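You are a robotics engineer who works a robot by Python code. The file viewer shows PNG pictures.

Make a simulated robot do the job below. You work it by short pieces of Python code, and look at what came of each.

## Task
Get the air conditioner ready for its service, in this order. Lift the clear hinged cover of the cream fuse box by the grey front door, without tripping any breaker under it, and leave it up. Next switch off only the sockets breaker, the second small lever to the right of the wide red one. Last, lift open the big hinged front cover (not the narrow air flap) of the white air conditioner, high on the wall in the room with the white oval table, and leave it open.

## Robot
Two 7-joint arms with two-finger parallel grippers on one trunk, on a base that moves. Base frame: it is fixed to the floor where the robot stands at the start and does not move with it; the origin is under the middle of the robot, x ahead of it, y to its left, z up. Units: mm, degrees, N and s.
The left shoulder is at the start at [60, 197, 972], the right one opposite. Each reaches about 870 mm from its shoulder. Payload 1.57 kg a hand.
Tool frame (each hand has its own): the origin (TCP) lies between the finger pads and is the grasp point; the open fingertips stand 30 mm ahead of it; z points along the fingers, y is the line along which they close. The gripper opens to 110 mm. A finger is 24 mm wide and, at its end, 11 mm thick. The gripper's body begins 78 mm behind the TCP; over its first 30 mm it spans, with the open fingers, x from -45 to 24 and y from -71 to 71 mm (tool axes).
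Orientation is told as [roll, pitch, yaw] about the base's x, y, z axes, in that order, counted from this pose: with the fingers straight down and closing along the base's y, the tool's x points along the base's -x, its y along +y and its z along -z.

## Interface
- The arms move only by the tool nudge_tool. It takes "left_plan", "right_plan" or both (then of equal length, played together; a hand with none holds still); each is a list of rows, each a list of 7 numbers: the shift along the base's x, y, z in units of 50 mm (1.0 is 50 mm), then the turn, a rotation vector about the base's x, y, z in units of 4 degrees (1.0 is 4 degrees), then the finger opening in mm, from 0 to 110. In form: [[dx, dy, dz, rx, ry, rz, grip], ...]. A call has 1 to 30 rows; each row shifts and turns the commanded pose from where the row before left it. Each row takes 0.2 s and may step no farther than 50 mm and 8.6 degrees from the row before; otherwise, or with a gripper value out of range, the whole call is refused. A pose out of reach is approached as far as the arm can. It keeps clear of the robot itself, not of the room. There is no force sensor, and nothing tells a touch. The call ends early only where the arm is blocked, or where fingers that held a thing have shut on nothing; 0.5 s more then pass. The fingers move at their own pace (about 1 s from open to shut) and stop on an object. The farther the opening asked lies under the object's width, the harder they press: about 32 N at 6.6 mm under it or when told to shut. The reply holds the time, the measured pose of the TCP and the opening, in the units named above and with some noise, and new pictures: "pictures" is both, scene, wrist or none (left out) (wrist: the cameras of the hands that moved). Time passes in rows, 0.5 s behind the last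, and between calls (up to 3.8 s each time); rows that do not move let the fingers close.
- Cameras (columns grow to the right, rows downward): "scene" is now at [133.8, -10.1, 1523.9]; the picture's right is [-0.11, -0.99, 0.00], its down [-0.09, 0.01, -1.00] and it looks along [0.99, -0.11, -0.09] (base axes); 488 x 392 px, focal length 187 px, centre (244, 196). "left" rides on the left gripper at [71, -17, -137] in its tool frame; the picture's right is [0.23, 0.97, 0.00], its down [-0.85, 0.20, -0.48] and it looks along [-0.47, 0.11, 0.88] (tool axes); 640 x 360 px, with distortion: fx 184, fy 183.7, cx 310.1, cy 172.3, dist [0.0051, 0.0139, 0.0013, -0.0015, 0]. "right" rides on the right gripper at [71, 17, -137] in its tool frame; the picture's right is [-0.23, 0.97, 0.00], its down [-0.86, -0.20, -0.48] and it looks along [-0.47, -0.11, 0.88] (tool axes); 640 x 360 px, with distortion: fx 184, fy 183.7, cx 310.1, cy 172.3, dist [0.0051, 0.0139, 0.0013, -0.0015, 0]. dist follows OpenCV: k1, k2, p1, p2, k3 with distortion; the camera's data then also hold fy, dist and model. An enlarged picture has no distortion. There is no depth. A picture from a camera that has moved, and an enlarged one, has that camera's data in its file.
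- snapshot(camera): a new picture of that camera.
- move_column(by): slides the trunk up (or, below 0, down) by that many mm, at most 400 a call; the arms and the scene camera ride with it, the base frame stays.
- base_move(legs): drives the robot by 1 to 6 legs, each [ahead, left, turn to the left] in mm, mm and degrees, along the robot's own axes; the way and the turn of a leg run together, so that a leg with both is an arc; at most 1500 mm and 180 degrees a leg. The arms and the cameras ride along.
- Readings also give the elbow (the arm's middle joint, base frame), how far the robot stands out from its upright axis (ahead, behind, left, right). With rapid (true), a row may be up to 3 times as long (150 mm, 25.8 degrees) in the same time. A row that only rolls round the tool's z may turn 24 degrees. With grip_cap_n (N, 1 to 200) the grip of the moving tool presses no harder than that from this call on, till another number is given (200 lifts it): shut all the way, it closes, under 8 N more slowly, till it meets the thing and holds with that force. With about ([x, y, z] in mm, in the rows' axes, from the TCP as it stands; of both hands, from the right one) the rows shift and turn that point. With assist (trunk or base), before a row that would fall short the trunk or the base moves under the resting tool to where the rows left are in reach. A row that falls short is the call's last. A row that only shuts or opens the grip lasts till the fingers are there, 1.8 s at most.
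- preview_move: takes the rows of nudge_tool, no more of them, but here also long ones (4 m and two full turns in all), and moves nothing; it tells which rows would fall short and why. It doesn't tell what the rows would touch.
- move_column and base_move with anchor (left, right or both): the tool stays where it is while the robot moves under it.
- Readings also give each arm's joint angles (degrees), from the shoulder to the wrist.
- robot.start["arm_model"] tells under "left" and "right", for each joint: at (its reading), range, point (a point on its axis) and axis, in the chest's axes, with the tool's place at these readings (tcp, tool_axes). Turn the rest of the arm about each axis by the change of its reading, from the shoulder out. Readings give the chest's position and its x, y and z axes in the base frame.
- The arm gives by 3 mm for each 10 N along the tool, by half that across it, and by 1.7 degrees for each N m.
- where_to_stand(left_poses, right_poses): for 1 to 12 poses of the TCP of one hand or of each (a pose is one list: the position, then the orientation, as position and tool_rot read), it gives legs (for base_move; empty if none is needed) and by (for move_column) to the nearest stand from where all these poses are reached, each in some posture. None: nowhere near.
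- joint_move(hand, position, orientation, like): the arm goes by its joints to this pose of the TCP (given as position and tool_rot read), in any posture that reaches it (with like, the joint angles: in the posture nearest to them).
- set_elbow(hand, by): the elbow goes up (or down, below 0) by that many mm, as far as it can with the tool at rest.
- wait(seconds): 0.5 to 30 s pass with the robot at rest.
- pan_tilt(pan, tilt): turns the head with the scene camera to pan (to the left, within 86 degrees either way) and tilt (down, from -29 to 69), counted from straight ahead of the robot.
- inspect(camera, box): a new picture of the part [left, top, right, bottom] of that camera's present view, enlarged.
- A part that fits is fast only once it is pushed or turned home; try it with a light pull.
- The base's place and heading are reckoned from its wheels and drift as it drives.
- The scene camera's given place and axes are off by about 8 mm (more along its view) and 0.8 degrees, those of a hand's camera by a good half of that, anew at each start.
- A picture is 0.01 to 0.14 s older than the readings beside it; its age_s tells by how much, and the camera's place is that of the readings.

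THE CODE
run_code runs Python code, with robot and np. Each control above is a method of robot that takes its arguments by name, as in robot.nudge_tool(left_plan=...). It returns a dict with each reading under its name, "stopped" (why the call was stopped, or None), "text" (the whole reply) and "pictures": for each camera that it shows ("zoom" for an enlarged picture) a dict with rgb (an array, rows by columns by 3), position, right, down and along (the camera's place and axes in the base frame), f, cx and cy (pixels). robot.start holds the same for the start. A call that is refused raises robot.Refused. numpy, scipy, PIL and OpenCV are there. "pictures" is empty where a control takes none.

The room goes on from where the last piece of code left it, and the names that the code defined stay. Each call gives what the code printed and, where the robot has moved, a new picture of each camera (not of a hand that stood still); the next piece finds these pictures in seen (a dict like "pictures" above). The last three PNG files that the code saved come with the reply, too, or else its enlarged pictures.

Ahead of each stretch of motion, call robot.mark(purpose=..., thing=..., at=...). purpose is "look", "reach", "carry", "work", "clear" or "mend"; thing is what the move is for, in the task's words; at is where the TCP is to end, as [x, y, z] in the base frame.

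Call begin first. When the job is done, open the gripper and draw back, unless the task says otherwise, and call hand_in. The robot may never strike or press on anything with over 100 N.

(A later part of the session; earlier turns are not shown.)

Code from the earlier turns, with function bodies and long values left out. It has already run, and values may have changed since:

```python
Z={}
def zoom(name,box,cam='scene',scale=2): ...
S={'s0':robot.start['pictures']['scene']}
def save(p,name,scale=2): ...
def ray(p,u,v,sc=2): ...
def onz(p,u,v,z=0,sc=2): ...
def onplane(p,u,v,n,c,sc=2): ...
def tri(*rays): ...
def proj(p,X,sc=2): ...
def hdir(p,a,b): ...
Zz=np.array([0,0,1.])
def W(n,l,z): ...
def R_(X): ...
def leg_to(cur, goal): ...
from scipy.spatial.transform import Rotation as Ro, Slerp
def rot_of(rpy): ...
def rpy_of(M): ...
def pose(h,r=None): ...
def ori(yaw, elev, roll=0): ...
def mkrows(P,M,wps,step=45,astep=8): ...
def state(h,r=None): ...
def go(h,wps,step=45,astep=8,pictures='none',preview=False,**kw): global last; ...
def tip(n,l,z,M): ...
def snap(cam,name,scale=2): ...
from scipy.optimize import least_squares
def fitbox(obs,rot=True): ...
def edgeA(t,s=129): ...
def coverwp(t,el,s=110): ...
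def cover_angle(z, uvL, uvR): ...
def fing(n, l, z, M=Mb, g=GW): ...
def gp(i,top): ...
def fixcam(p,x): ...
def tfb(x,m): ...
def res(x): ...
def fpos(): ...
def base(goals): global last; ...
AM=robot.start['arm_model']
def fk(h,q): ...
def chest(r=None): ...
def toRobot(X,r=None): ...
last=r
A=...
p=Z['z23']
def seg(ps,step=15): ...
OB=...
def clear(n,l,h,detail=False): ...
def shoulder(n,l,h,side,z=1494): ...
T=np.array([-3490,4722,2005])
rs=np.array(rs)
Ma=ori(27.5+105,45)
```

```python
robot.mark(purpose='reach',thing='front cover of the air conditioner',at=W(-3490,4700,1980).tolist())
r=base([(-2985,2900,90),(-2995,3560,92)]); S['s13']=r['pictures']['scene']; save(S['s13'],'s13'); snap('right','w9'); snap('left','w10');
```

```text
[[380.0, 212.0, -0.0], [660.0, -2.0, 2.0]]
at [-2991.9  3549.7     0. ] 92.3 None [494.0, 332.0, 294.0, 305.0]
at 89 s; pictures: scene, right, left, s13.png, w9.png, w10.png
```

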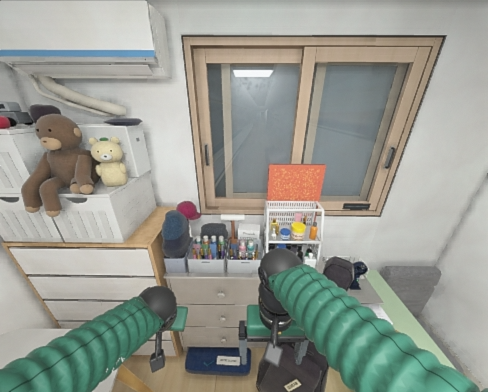

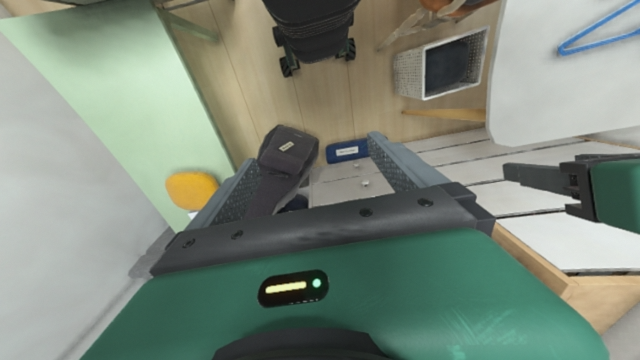

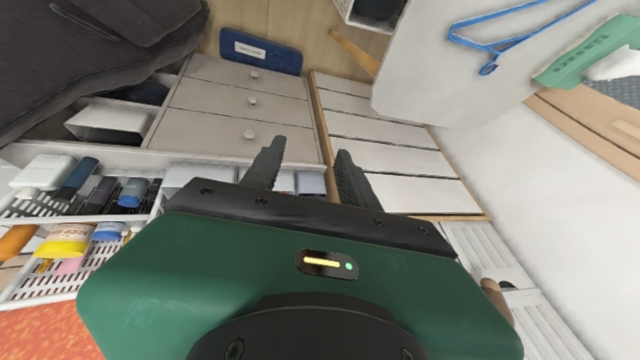

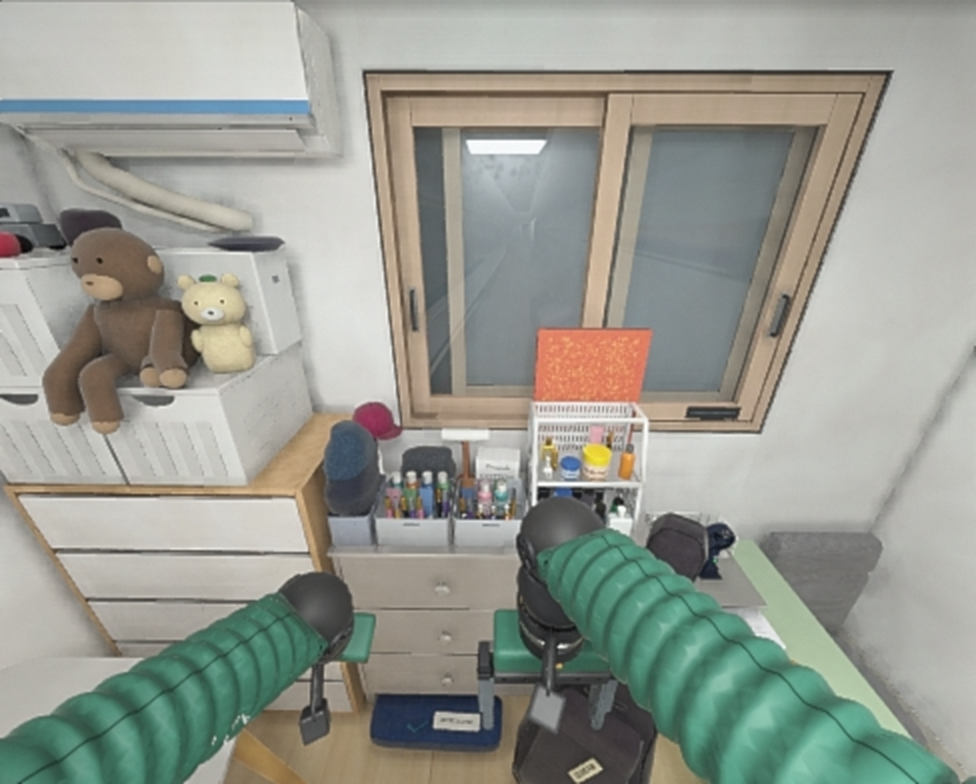

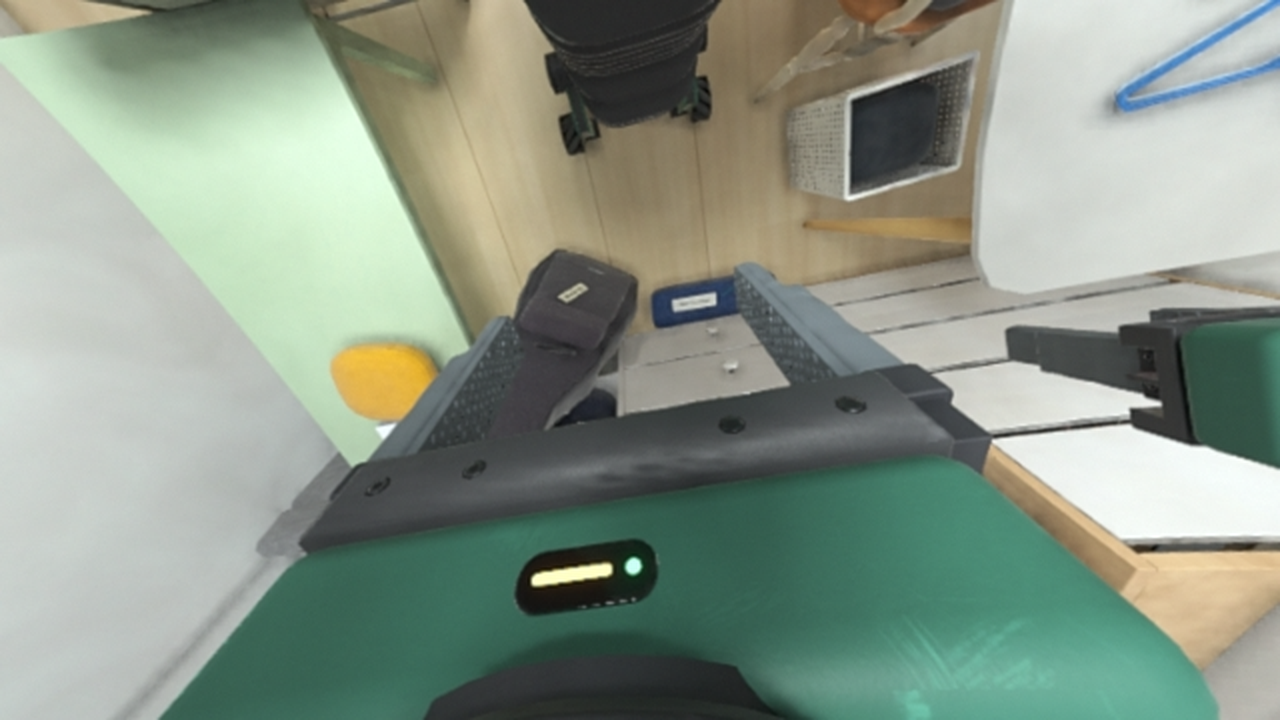

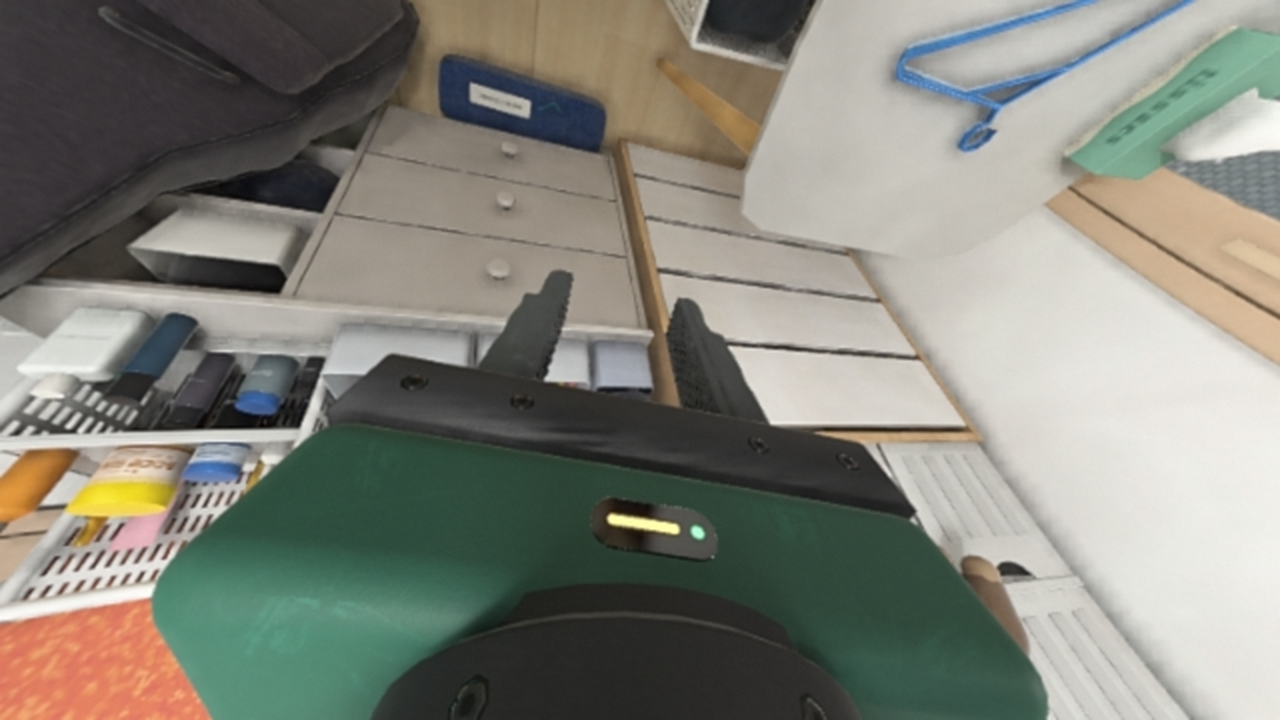

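```python
zoom('z24',[120,35,180,85]); zoom('z25',[70,0,190,95]); zoom('wz9',[240,10,480,170],cam='right')
for nm,pl in dict(w9=dict(chair2=(757,100,0),basket=(789,110,0),basket2=(795,190,0),basketT=(846,92,340),basketT2=(846,200,340),tleg=(804,225,0),g2=(555,250,0),g1=(637,278,30),blue=(653,292,30),blue2=(733,276,30),gleg=(436,80,0),gt=(310,10,720),gt2=(468,340,720),fold=(468,0,0)),w10=dict(blue=(443,55,30),blue2=(605,103,30),tleg=(659,62,0),g1=(418,15,30)),s13=dict(blue=(373,746,0),blue2=(498,750,0))).items():
    for k,uv in pl.items(): print(nm,k,R_(onz(S[nm],*uv)))
```

```text
z24 7.84 times; it has an f, cx and cy of its own 1463.6 981.0 1262.2
z25 4.07 times; it has an f, cx and cy of its own 759.2 707.6 797.1
wz9 2.26 times; it has an f, cx and cy of its own 415.7 208.8 363.7
w9 chair2 [-3412.2  3809.7     0. ]
w9 basket [-3514.9  3857.5     0. ]
w9 basket2 [-3544.8  4109.9     0. ]
w9 basketT [-3516.3  3845.5   340. ]
w9 basketT2 [-3544.4  4101.8   340. ]
w9 tleg [-3582.9  4241.5     0. ]
w9 g2 [-2634.1  4158.3     0. ]
w9 g1 [-2930.   4319.3    30. ]
w9 blue [-2983.8  4389.2    30. ]
w9 blue2 [-3304.4  4381.5    30. ]
w9 gleg [-2411.4  3570.1     0. ]
w9 gt [-2541.9  3606.4   720. ]
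w9 gt2 [-2552.6  4160.1   720. ]
w9 fold [-2585.1  3412.6     0. ]
w10 blue [-2981.9  4381.7    30. ]
w10 blue2 [-3448.3  4371.     30. ]
w10 tleg [-3582.7  4230.      0. ]
w10 g1 [-2929.6  4312.4    30. ]
s13 blue [-3457.4  4368.7     0. ]
s13 blue2 [-2990.4  4377.1    -0. ]
at 89 s; pictures: z24.png, z25.png, wz9.png
```

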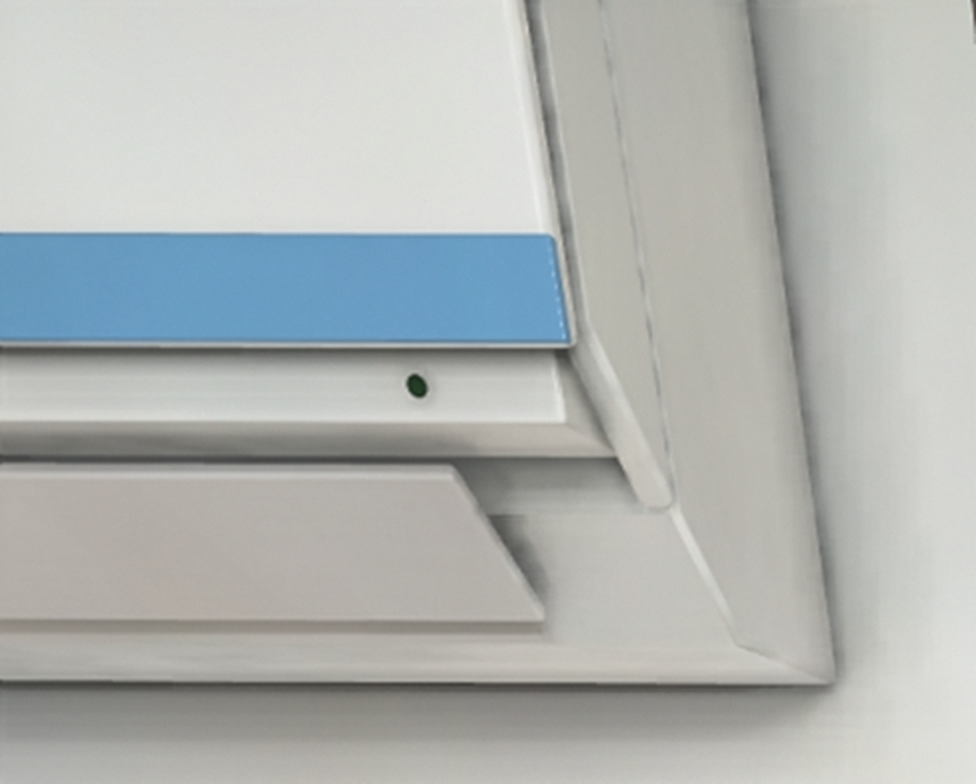

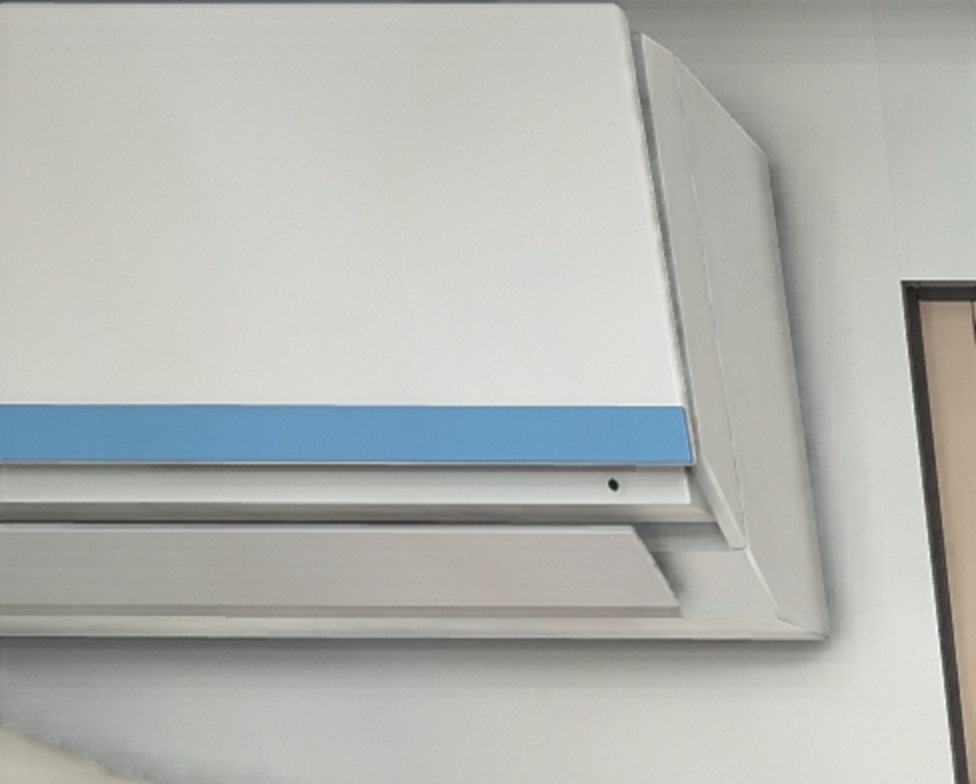

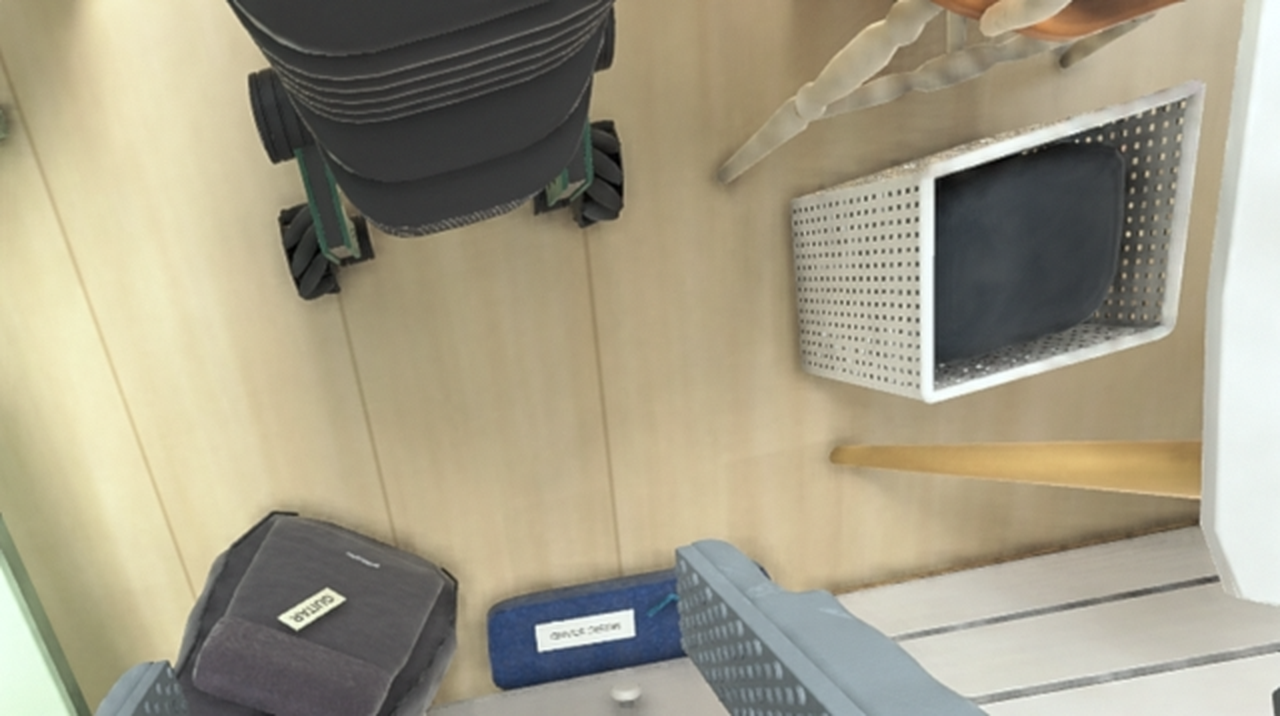

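```python
A=dict(BR=[('z22',(576,551)),('z24',(569,343))],TR=[('z22',(522,121)),('z25',(617,3))],
 led=[('z22',(492,569)),('z24',(417,386))],stripBR=[('z22',(572,586)),('z24',(565,421))],backB=[('z22',(694,708)),('z24',(836,685))],backT=[('z22',(634,193)),('z25',(765,153))],flapR=[('z22',(507,609)),('z24',(452,466))],flapB=[('z22',(543,684)),('z24',(544,619))],cheekB=[('z22',(621,626)),('z24',(671,506))],cheekT=[('z22',(538,136)),('z25',(642,33))])
for k,v in A.items():
    X,e=tri(*[ray(Z[z],*uv) for z,uv in v]); print(k,R_(X),e)
print('dir',hdir(Z['z25'],(0,2),(615,3))-27.5, hdir(S['s13'],(365,70),(890,71))-27.5,hdir(S['s13'],(402,428),(762,432))-27.5)
for uv in[(275,512,30),(298,513,30),(440,565,30),(457,582,30),(722,178,0)]: print(R_(onz(Z['wz9'],*uv)))
for nm,a,b in[('monkey foot',(246,320),(105,428)),('monkey top',(250,224),(112,229)),('bear nose',(295,263),(211,314)),('box corner',(301,303),(222,390)),('hat',(364,330),(347,420)),('rack',(465,323),(531,417)),('dark thing',(326,230),(284,243))]:
    X,e=tri(ray(S['s12'],*a),ray(S['s13'],*b)); print(nm,R_(X),e)
OB['chair']=seg([(-3600,3320),(-3375,3320),(-3400,3818),(-3420,3820),(-3600,3790)]);OB['basket']=seg([(-3510,3842),(-3540,4115)]);OB['blue']=seg([(-3470,4500),(-3465,4368),(-2978,4378),(-2978,4500)]);OB['guitar']=seg([(-2938,4400),(-2938,4312),(-2905,4280),(-2665,4155),(-2600,4165)]);OB['fold']=seg([(-2200,3320),(-2612,3320),(-2615,3580),(-2545,3580),(-2555,4500)])
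T=np.array([-3485,4722,2005]); rs=[]
for h in range(150,182,3):
    for n in range(-3200,-3050,5):
        for l in range(3960,4080,5):
            c=clear(n,l,h)
            if c>15: rs.append((h,n,l,c,np.linalg.norm(T-shoulder(n,l,h,-1))))
rs=np.array(rs)
for cm in(20,30,35,40,45):
    s=rs[rs[:,3]>=cm]; b=s[s[:,4].argmin()]; print(cm,b,clear(b[1],b[2],b[0],True))
```

```text
BR [-3471.3  4747.2  2011.6] [4.4, 4.4]
TR [-3457.7  4715.9  2200.3] [3.6, 3.6]
led [-3523.7  4755.5  2003.3] [3.3, 3.3]
stripBR [-3482.8  4763.5  1995.7] [3.3, 3.3]
backB [-3483.   4959.8  1949.7] [4.1, 4.1]
backT [-3459.4  4897.1  2202.2] [3.8, 3.8]
flapR [-3523.5  4768.9  1985.2] [3.2, 3.2]
flapB [-3531.3  4831.8  1953.1] [3.4, 3.4]
cheekB [-3471.5  4805.9  1980.3] [3.9, 3.9]
cheekT [-3459.4  4744.   2199.4] [3.9, 3.9]
dir 2.564659008370878 2.669129390384441 -178.7593648147718
[-2648.8  4151.1    30. ]
[-2686.6  4159.9    30. ]
[-2906.7  4293.6    30. ]
[-2930.7  4329.5    30. ]
[-3406.6  3811.3     0. ]
monkey foot [-3929.5  4399.3  1344.5] [2.6, 2.6]
monkey top [-3909.4  4586.1  1763. ] [2.9, 2.9]
bear nose [-3718.5  4560.6  1581.5] [6.5, 6.5]
box corner [-3696.8  4493.6  1404.8] [3.9, 3.9]
hat [-3470.7  4664.3  1225.8] [3.1, 3.1]
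rack [-2910.3  4633.3  1270.5] [4.9, 4.9]
dark thing [-3663.6  4860.2  1723.8] [2.8, 2.8]
20 [  165.  -3130.   4030.     22.2   787.1] {'chair': 37, 'basket': 22, 'tleg': 171, 'blue': 30, 'chest': 219, 'guitar': 25, 'fold': 208, 'chairback': 115}
30 [  162.  -3110.   4015.     33.    810.4] {'chair': 39, 'basket': 34, 'tleg': 197, 'blue': 33, 'chest': 251, 'guitar': 42, 'fold': 181, 'chairback': 114}
35 [  162.  -3105.   4010.     35.8   815.9] {'chair': 36, 'basket': 39, 'tleg': 203, 'blue': 38, 'chest': 258, 'guitar': 44, 'fold': 176, 'chairback': 110}
40 [  159.  -3085.   3995.     40.1   840.4] {'chair': 40, 'basket': 53, 'tleg': 228, 'blue': 43, 'chest': 293, 'guitar': 64, 'fold': 150, 'chairback': 111}
45 [  159.  -3055.   3990.     46.2   858.6] {'chair': 46, 'basket': 82, 'tleg': 258, 'blue': 48, 'chest': 322, 'guitar': 56, 'fold': 120, 'chairback': 117}
at 89 s; pictures: none, as the robot has not moved
```

```python
def pathclear(goals):
    b=last['robot x, y, heading']; cur=[*R_(np.array([b[0],b[1],0]))[:2],b[2]-27.5]
    for g in goals:
        leg=leg_to(cur,g); p=np.array(cur,float); m=(1e9,None)
        for i in range(40):
            a=np.radians(p[2]+leg[2]/80); p+=np.array([np.cos(a)*leg[0]-np.sin(a)*leg[1],np.sin(a)*leg[0]+np.cos(a)*leg[1],leg[2]])/40
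            d=clear(*p,True); k=min(d,key=d.get); m=min(m,(d[k],k))
        print(g,m); cur=g
G=[(-3020,3800,108),(-3020,3890,132),(-3030,3955,153)]
pathclear(G+[(-3105,4010,162)])
robot.mark(purpose='reach',thing='front cover of the air conditioner',at=W(-3490,4700,1980).tolist())
r=base(G); snap('right','w11'); zoom('wz10',[170,0,410,160],cam='right')
```

```text
(-3020, 3800, 108) (80, 'fold')
(-3020, 3890, 132) (68, 'fold')
(-3030, 3955, 153) (52, 'chair')
(-3105, 4010, 162) (36, 'chair')
[[252.0, -16.0, 16.0], [79.0, -45.0, 24.0], [48.0, -46.0, 21.0]]
at [-3034.3  3947.1     0. ] -207.1 None [496.0, 328.0, 302.0, 297.0]
wz10 2.26 times; it has an f, cx and cy of its own 416.6 363.7 386.1
at 94 s; pictures: scene, right, left, w11.png, wz10.png
```

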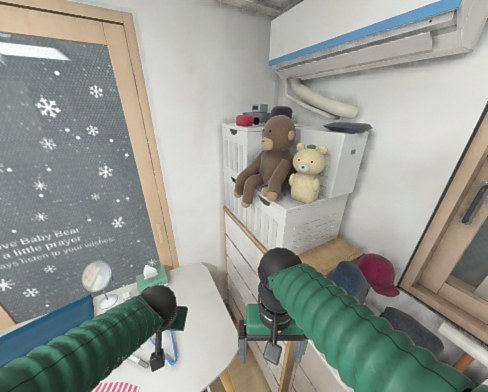

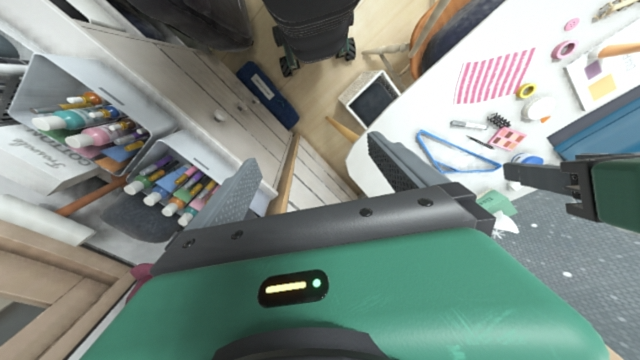

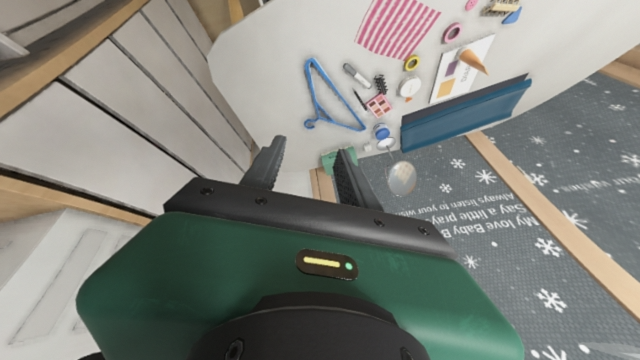

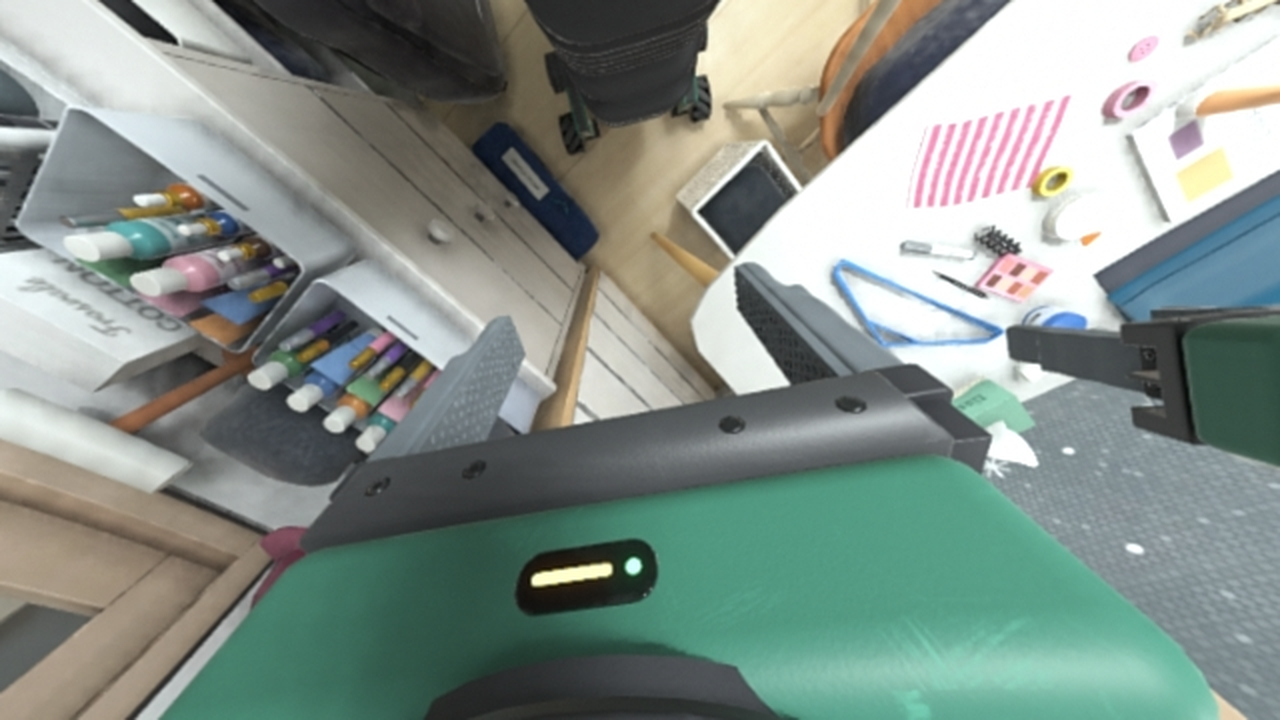

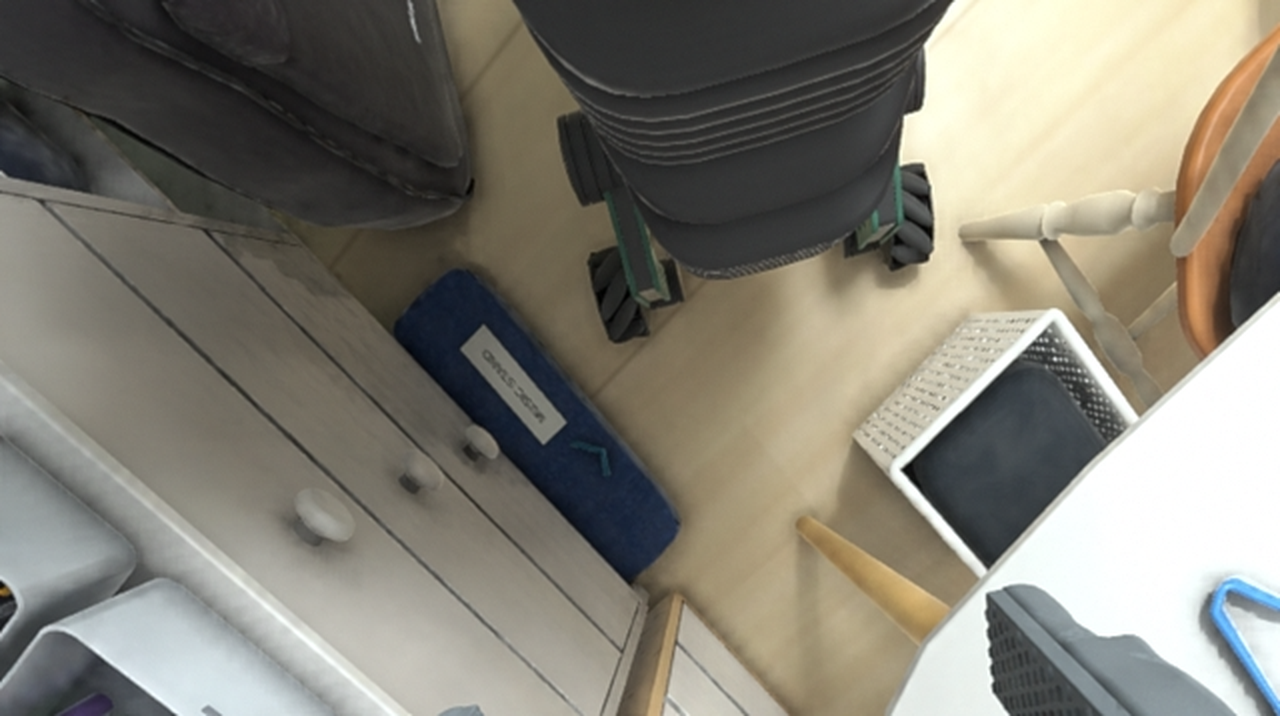

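```python
for k,uv in dict(chair=(959,233,0),basket=(968,314,0),basket2=(853,436,0),blue=(468,271,50),blue2=(679,520,50),g1=(472,186,30),g=(440,20,30),wFR=(612,341,76),wFL=(932,262,76)).items(): print(k,R_(onz(Z['wz10'],*uv)))
zoom('z26',[420,0,488,58])
```

```text
chair [-3409.5  3804.7     0. ]
basket [-3505.8  3850.2     0. ]
basket2 [-3533.5  4084.3     0. ]
blue [-2992.7  4376.8    50. ]
blue2 [-3446.   4377.3    50. ]
g1 [-2924.3  4299.3    30. ]
g [-2779.5  4197.7    30. ]
wFR [-3190.9  4278.4    76. ]
wFL [-3407.4  3869.4    76. ]
z26 6.76 times; it has an f, cx and cy of its own 1261.8 -1161.1 1324.7
at 94 s; pictures: z26.png
```

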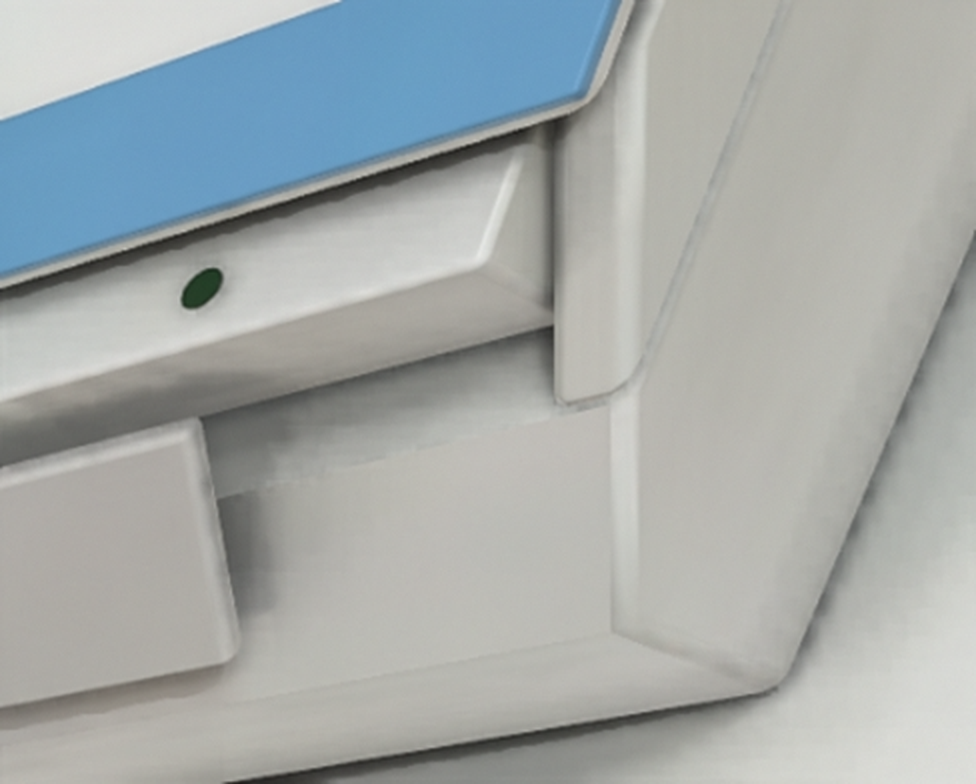

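```python
robot.mark(purpose='reach',thing='front cover of the air conditioner',at=W(-3490,4700,1980).tolist())
r=base([(-3105,4012,162)])
zoom('wz11',[170,0,410,160],cam='right')
r=robot.pan_tilt(pan=-42,tilt=-8); last=r; S['s14']=r['pictures']['scene']
def zat(name,X,half,cam='scene'):
    p=robot.snapshot(camera=cam)['pictures'][cam]; u,v=proj(p,X,1); H,Wd=p['rgb'].shape[:2]; hh=half*H/Wd
    u=np.clip(u,half,Wd-half); v=np.clip(v,hh,H-hh)
    return zoom(name,[int(u-half),int(v-hh),int(u+half),int(v+hh)],cam)
zat('z27',W(-3490,4740,2000),41); zat('z28',W(-3560,4740,2110),110)
print(R_(S['s14']['position']))
```

```text
[[90.0, -33.0, 9.0]]
at [-3102.3  4012.      0. ] -197.8 None [495.0, 332.0, 304.0, 303.0]
wz11 2.26 times; it has an f, cx and cy of its own 416.6 363.7 386.1
z27 5.95 times; it has an f, cx and cy of its own 1111.0 166.6 282.3
z28 2.22 times; it has an f, cx and cy of its own 414.1 248.4 282.5
[-3181.4  4105.6  1846.8]
at 97 s; pictures: scene, right, left, wz11.png, z27.png, z28.png
```

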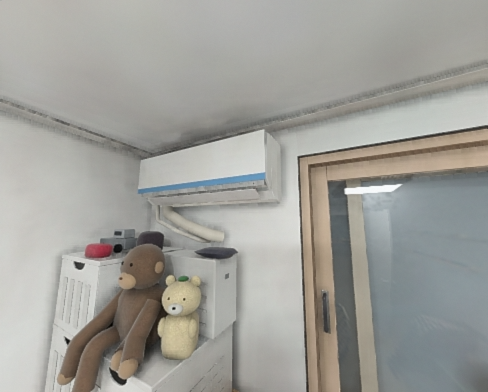

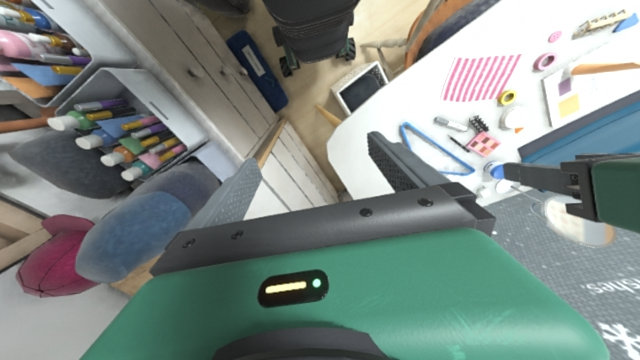

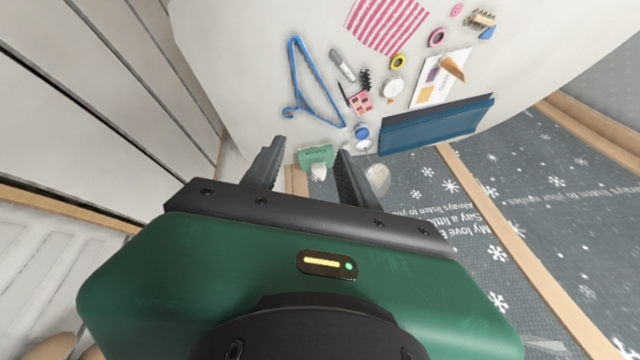

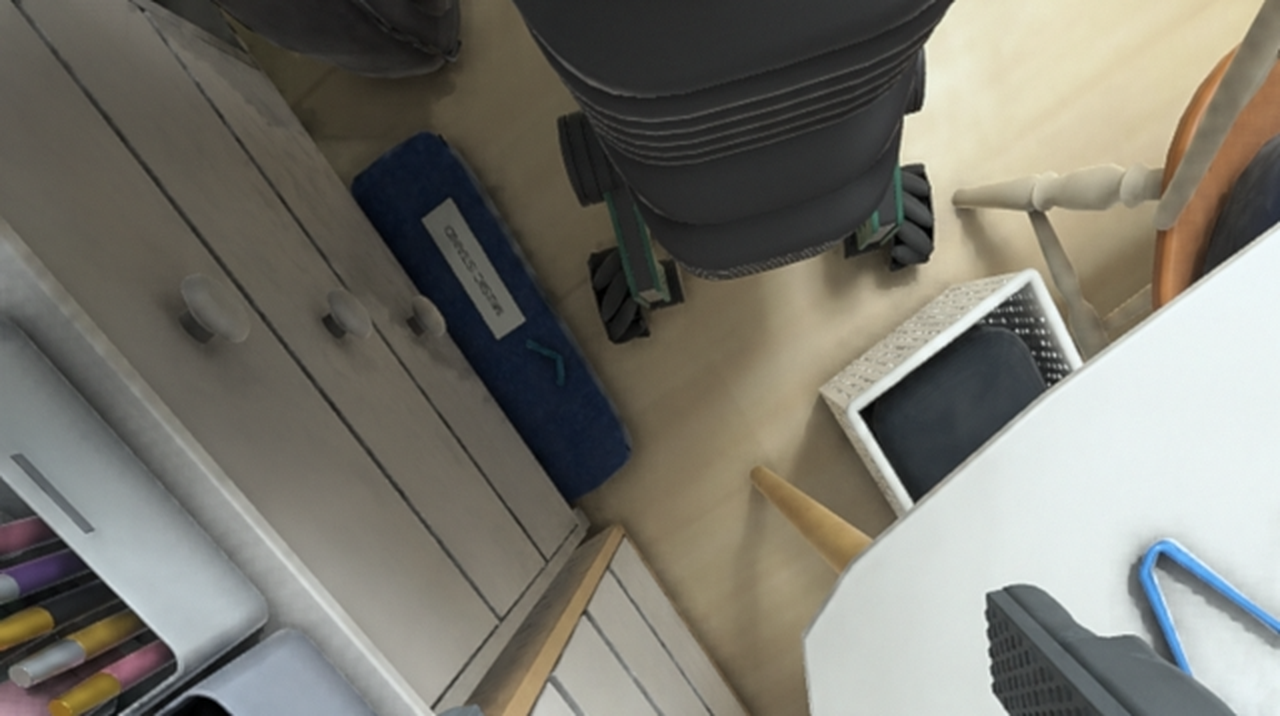

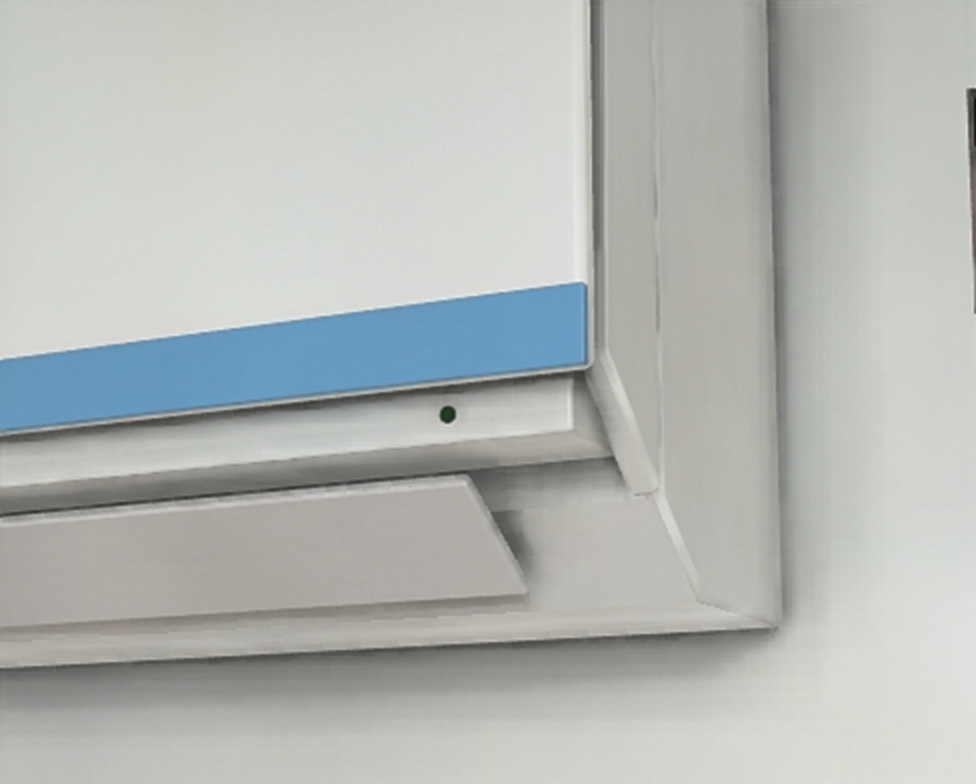

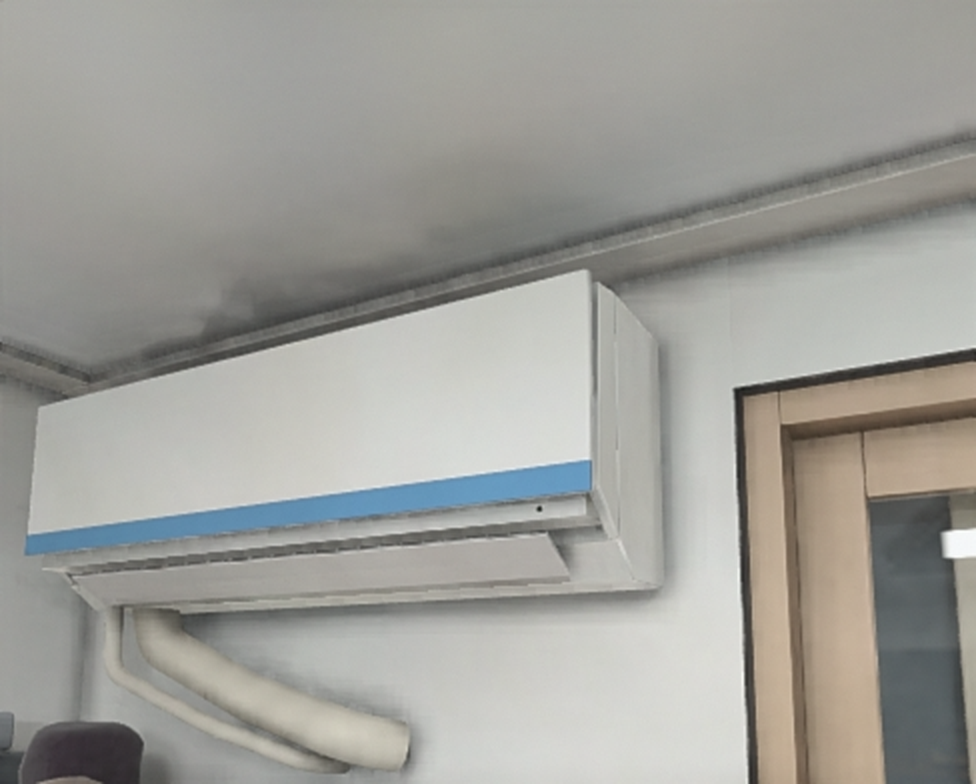

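```python
print(last['trunk travel left (down, up)'])
r=robot.move_column(by=last['trunk travel left (down, up)'][1]-2); last=r; state('right'); print(r['trunk travel left (down, up)'])
zat('z29',W(-3490,4740,2000),41); zat('z30',W(-3560,4740,2110),115)
print(R_(Z['z29']['position']),Z['z29']['along']*1000,Z['z27']['along']*1000)
```

```text
[-767.0, 223.0]
right tcp [-3437.   4194.7  1520. ] tip [-3437.   4194.8  1490. ] z [0.003, 0.003, -1.0] y [-0.307, -0.952, -0.003] w 110.1 q [-23.1, -1.1, -0.9, 105.2, -0.1, 75.9, 22.1] elbow [-3130.2  4216.7  1805.8] chest [-3104.7  4013.5  1493. ] stopped None
[-988.0, 2.0]
z29 5.94 times; it has an f, cx and cy of its own 1108.8 160.8 -65.3
z30 2.12 times; it has an f, cx and cy of its own 396.1 248.2 164.2
[-3181.9  4105.8  2068. ] [-837.3  528.7  139. ] [-837.4  528.7  139. ]
at 100 s; pictures: scene, right, left, z29.png, z30.png
```

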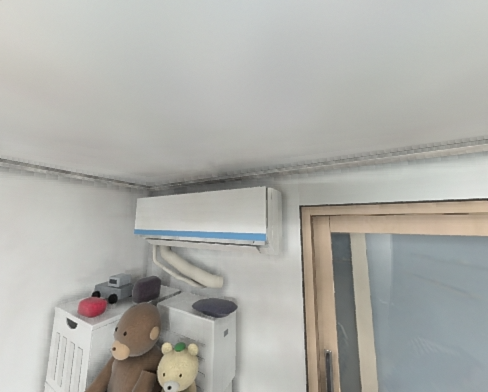

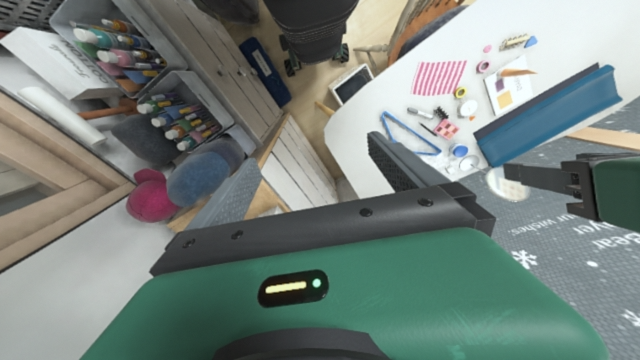

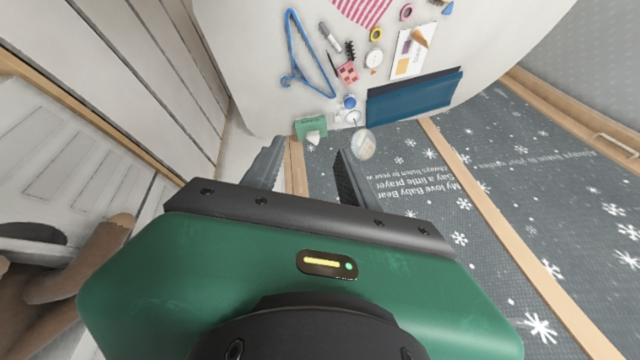

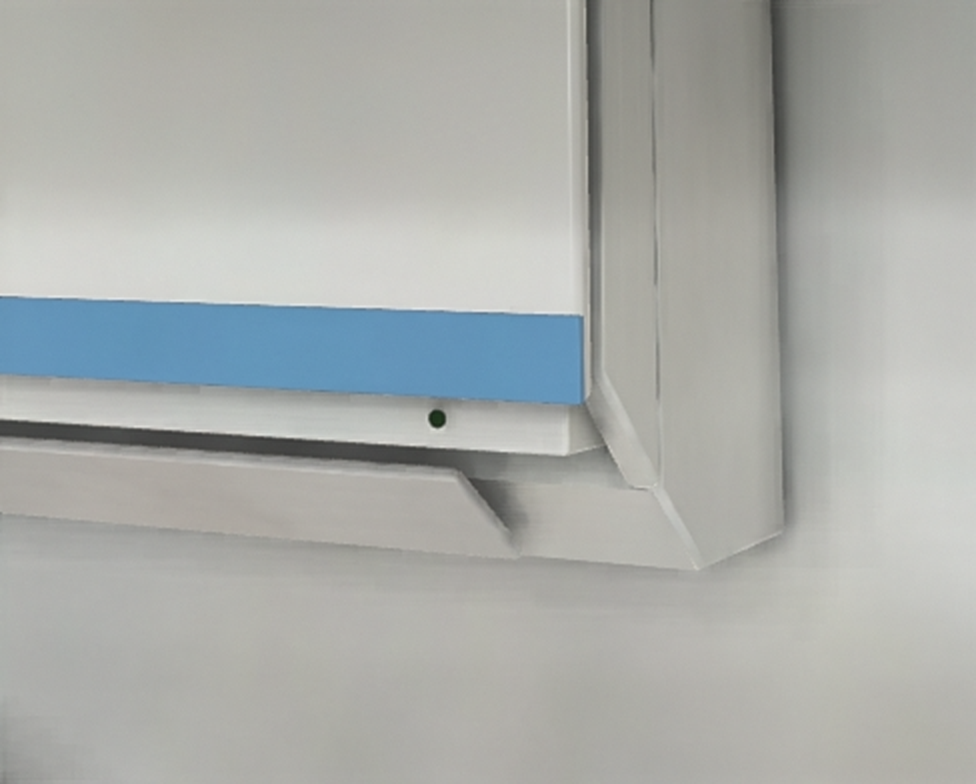

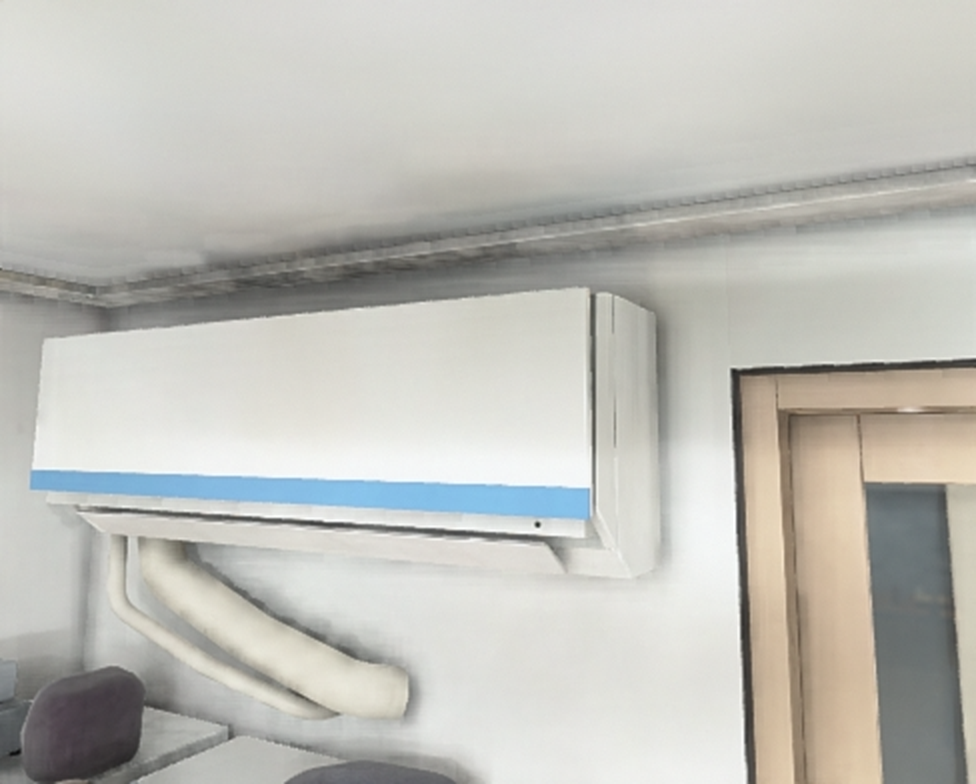

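```python
A=dict(BR=[('z27',(586,362)),('z29',(583,404))],blueT=[('z27',(586,282)),('z29',(583,316))],TR=[('z28',(587,268)),('z30',(587,288))],BL=[('z28',(25,555)),('z30',(30,489))],TL=[('z28',(39,407)),('z30',(44,339))],
 led=[('z27',(447.5,414)),('z29',(437,419))],stripBR=[('z27',(572,430)),('z29',(568,455))],backB=[('z27',(781,629)),('z29',(784,531))],backT=[('z28',(657,335)),('z30',(655,312))],flapR=[('z27',(468,475)),('z29',(459,468))],flapB=[('z27',(527,592)),('z29',(521,557))],cheekB=[('z27',(656,490)),('z29',(656,486))],cheekF=[('z27',(607,352)),('z29',(604,374))],cheekT=[('z28',(598,283)),('z30',(597,293))],botF=[('z27',(700,600)),('z29',(698,570))],ceil=[('z28',(92,378)),('z30',(100,287))])
AC={}
for k,v in A.items():
    X,e=tri(*[ray(Z[z],*uv) for z,uv in v]); AC[k]=X; print(k,R_(X),e)
print(hdir(Z['z28'],(39,407),(587,268))-27.5,hdir(Z['z28'],(25,555),(591,491))-27.5)
```

```text
BR [-3450.4  4720.2  2003.2] [0.4, 0.4]
blueT [-3450.2  4720.8  2028.5] [0.4, 0.4]
TR [-3449.7  4718.6  2196.1] [0.2, 0.2]
BL [-4220.4  4700.3  2004.5] [0.7, 0.7]
TL [-4216.4  4700.4  2198.3] [0.8, 0.8]
led [-3504.8  4732.6  1994.9] [0.6, 0.6]
stripBR [-3462.9  4737.   1986.2] [0.4, 0.4]
backB [-3458.3  4919.5  1940.5] [0.3, 0.3]
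backT [-3447.   4886.8  2198.8] [0.2, 0.2]
flapR [-3506.8  4751.3  1978. ] [0.5, 0.5]
flapB [-3507.4  4797.4  1944.2] [0.3, 0.3]
cheekB [-3452.6  4781.   1972.8] [0.3, 0.3]
cheekF [-3451.6  4739.1  2010.4] [0.5, 0.5]
cheekT [-3453.5  4750.   2197.2] [0.2, 0.2]
botF [-3454.5  4822.6  1940.9] [0.8, 0.8]
ceil [-4315.7  4835.7  2300.4] [0.5, 0.5]
1.5960459115754269 2.2096129691378046
at 100 s; pictures: none, as the robot has not moved
```

```python
ang=np.radians(27.5+1.7); Aa=np.array([np.cos(ang),np.sin(ang),0]); Bb=np.array([-np.sin(ang),np.cos(ang),0]); FA=np.c_[Aa,Bb,Zz]
O_=W(-3448,4732,2005)
def WA(a,b,z): return O_+FA@np.array([a,b,z],float)
def RA(X): return FA.T@(np.array(X)-O_)
def oriA(phi,lean,sgn=1):
    z=np.array([-np.sin(np.radians(lean)),np.cos(np.radians(lean))*np.sin(np.radians(phi)),np.cos(np.radians(lean))*np.cos(np.radians(phi))])
    y=sgn*np.array([0,np.cos(np.radians(phi)),-np.sin(np.radians(phi))]); x=np.cross(y,z)
    return FA@np.c_[x,y,z]
GA=50
def pad(a,b,z,M,sgn=1): return WA(a,b,z)-M@np.array([0,sgn*GA/2,30])
def ik(h,X,M,q0):
    c,C=chest(); t=C.T@(X-c); Mc=C.T@M; rg=np.array(AM[h]['range'])
    def f(q):
        p,R,_=fk(h,q); return np.r_[p-t,5*Ro.from_matrix(R@Mc.T).as_rotvec(degrees=True),0.01*(q-q0)]
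    s=least_squares(f,q0,bounds=(rg[:,0],rg[:,1])); return s.x,np.linalg.norm(s.fun[:6]),R_(c+C@fk(h,s.x)[2][3])
q0=np.array(last['right_joint angles'])
for sgn in(1,-1):
    M=oriA(33,5,sgn); X=pad(-25,-8,-40,M,sgn)
    for qq in (q0,np.array([20,50,0,40,0,-30,0.]),np.array([20,50,0,40,120,30,0.]),np.array([20,50,0,40,-120,30,0.])): print(sgn,*ik('right',X,M,qq))
    print(np.linalg.norm(Ro.from_matrix(M@pose('right')[1].T).as_rotvec(degrees=True)))
    go('right',[(X,M,GA),(pad(-25,9,4,M,sgn),M,GA),(pad(-25,-50,25,M,sgn),M,GA),(pad(-25,-120,80,oriA(25,15,sgn),sgn),oriA(25,15,sgn),GA),(pad(-25,-165,180,oriA(20,22,sgn),sgn),oriA(20,22,sgn),GA)],step=70,astep=10,preview=True)
```

```text
1 [  -0.9   31.6  -44.    71.5 -146.    64.    59.1] 0.005266323176855142 [-3269.5  4297.   1745. ]
1 [   5.9   29.   -32.    71.5   29.7  -66.3 -125. ] 0.004764203280489826 [-3254.2  4308.2  1751.1]
1 [ 67.1  48.   80.5  71.5 164.   71.5  11.4] 0.006245205451417026 [-3155.4  4450.6  1697.3]
1 [  23.    26.3   -5.1   71.5 -158.9   70.    46.8] 0.0037966379830227967 [-3225.8  4332.8  1756.8]
148.1979574277847
21 every row is in reach
-1 [ 12.   27.5 -22.2  71.5  26.4 -67.8  51.9] 0.004438406405559619 [-3243.1  4317.2  1754.2]
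-1 [ 31.6  26.4   7.9  71.5  17.  -71.2  43. ] 0.0029734467314695336 [-3213.8  4345.5  1756.5]
-1 [ 10.   27.9 -25.3  71.5  27.4 -67.4  52.9] 0.006413362410784679 [-3246.6  4314.3  1753.4]
-1 [  -9.5   38.3  -62.6   71.5 -138.    58.9 -113.5] 0.0043503317840507365 [-3298.5  4280.6  1727.6]
169.85909912489655
23 right hand would fall short: row 3, 4, 5, 6, 7, 8, 9, 10, 11, 12, 13, 14, 15, 16, 17, 18, 19, 20, 21, 22, 23 (row 3: joint 2 at its end (1 is at the shoulder); short by 21.0 mm and 5.0 degrees; another posture of the arm reaches the last pose; with assist the robot looks for a place from which the rows are in reach)
at 100 s; pictures: scene
```

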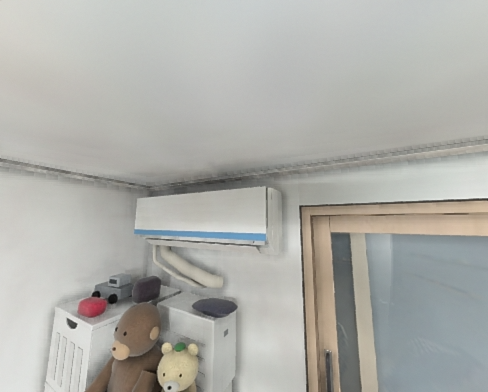

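```python
Mh=oriA(33,5); X=pad(-25,-15,-45,Mh)
P,M=pose('right'); rv=Ro.from_matrix(Mh@M.T).as_rotvec(); ws=[]
for s in np.linspace(0,1,9):
    Ms=Ro.from_rotvec(rv*s).as_matrix()@M; Ps=P+(X-P)*s; w=R_(Ps-243*Ms[:,2]); ws.append(w); print(R_(Ps),w,np.linalg.norm(w-shoulder(-3104,4013,162,-1)).round())
assert min(w[0] for w in ws)>-3560
robot.mark(purpose='reach',thing='front cover of the air conditioner',at=pad(-25,9,3,Mh).tolist())
r=go('right',[(X,Mh,GA)])
def ppos():
    P,M=pose('right'); g=last['right_width']; x=RA(P+M@np.array([0,g/2,30])); print('pad tip',x); return x
ppos()
snap('right','w12'); zat('wz12',WA(-15,0,-15),60,'right'); zat('z31',WA(-25,0,-25),41)
```

```text
[-3437.   4194.7  1520. ] [-3437.7  4194.   1763. ] 433.0
[-3441.   4255.3  1573.6] [-3450.3  4178.2  1803.8] 470.0
[-3445.   4315.8  1627.1] [-3459.7  4170.1  1821. ] 489.0
[-3449.   4376.4  1680.7] [-3465.2  4176.8  1818.4] 491.0
[-3452.9  4436.9  1734.3] [-3466.8  4203.9  1801.7] 480.0
[-3456.9  4497.5  1787.8] [-3464.7  4254.8  1778.2] 464.0
[-3460.9  4558.   1841.4] [-3459.4  4330.6  1755.9] 459.0
[-3464.9  4618.6  1895. ] [-3452.1  4429.6  1742.7] 481.0
[-3468.8  4679.1  1948.6] [-3443.7  4548.   1745.5] 539.0
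right tcp [-3469.2  4679.4  1951.2] tip [-3472.2  4695.7  1976.2] z [-0.102, 0.544, 0.833] y [-0.022, 0.836, -0.549] w 49.9 q [7.6, 26.2, -26.8, 74.1, -152.1, 68.2, 52.4] elbow [-3240.7  4304.   1761. ] chest [-3104.3  4016.4  1492.2] stopped None
pad tip [-25.2 -14.7 -42.5]
wz12 5.33 times; it has an f, cx and cy of its own 981.4 224.0 413.3
z31 5.94 times; it has an f, cx and cy of its own 1108.8 143.0 -101.0
at 105 s; pictures: scene, right, w12.png, wz12.png, z31.png
```

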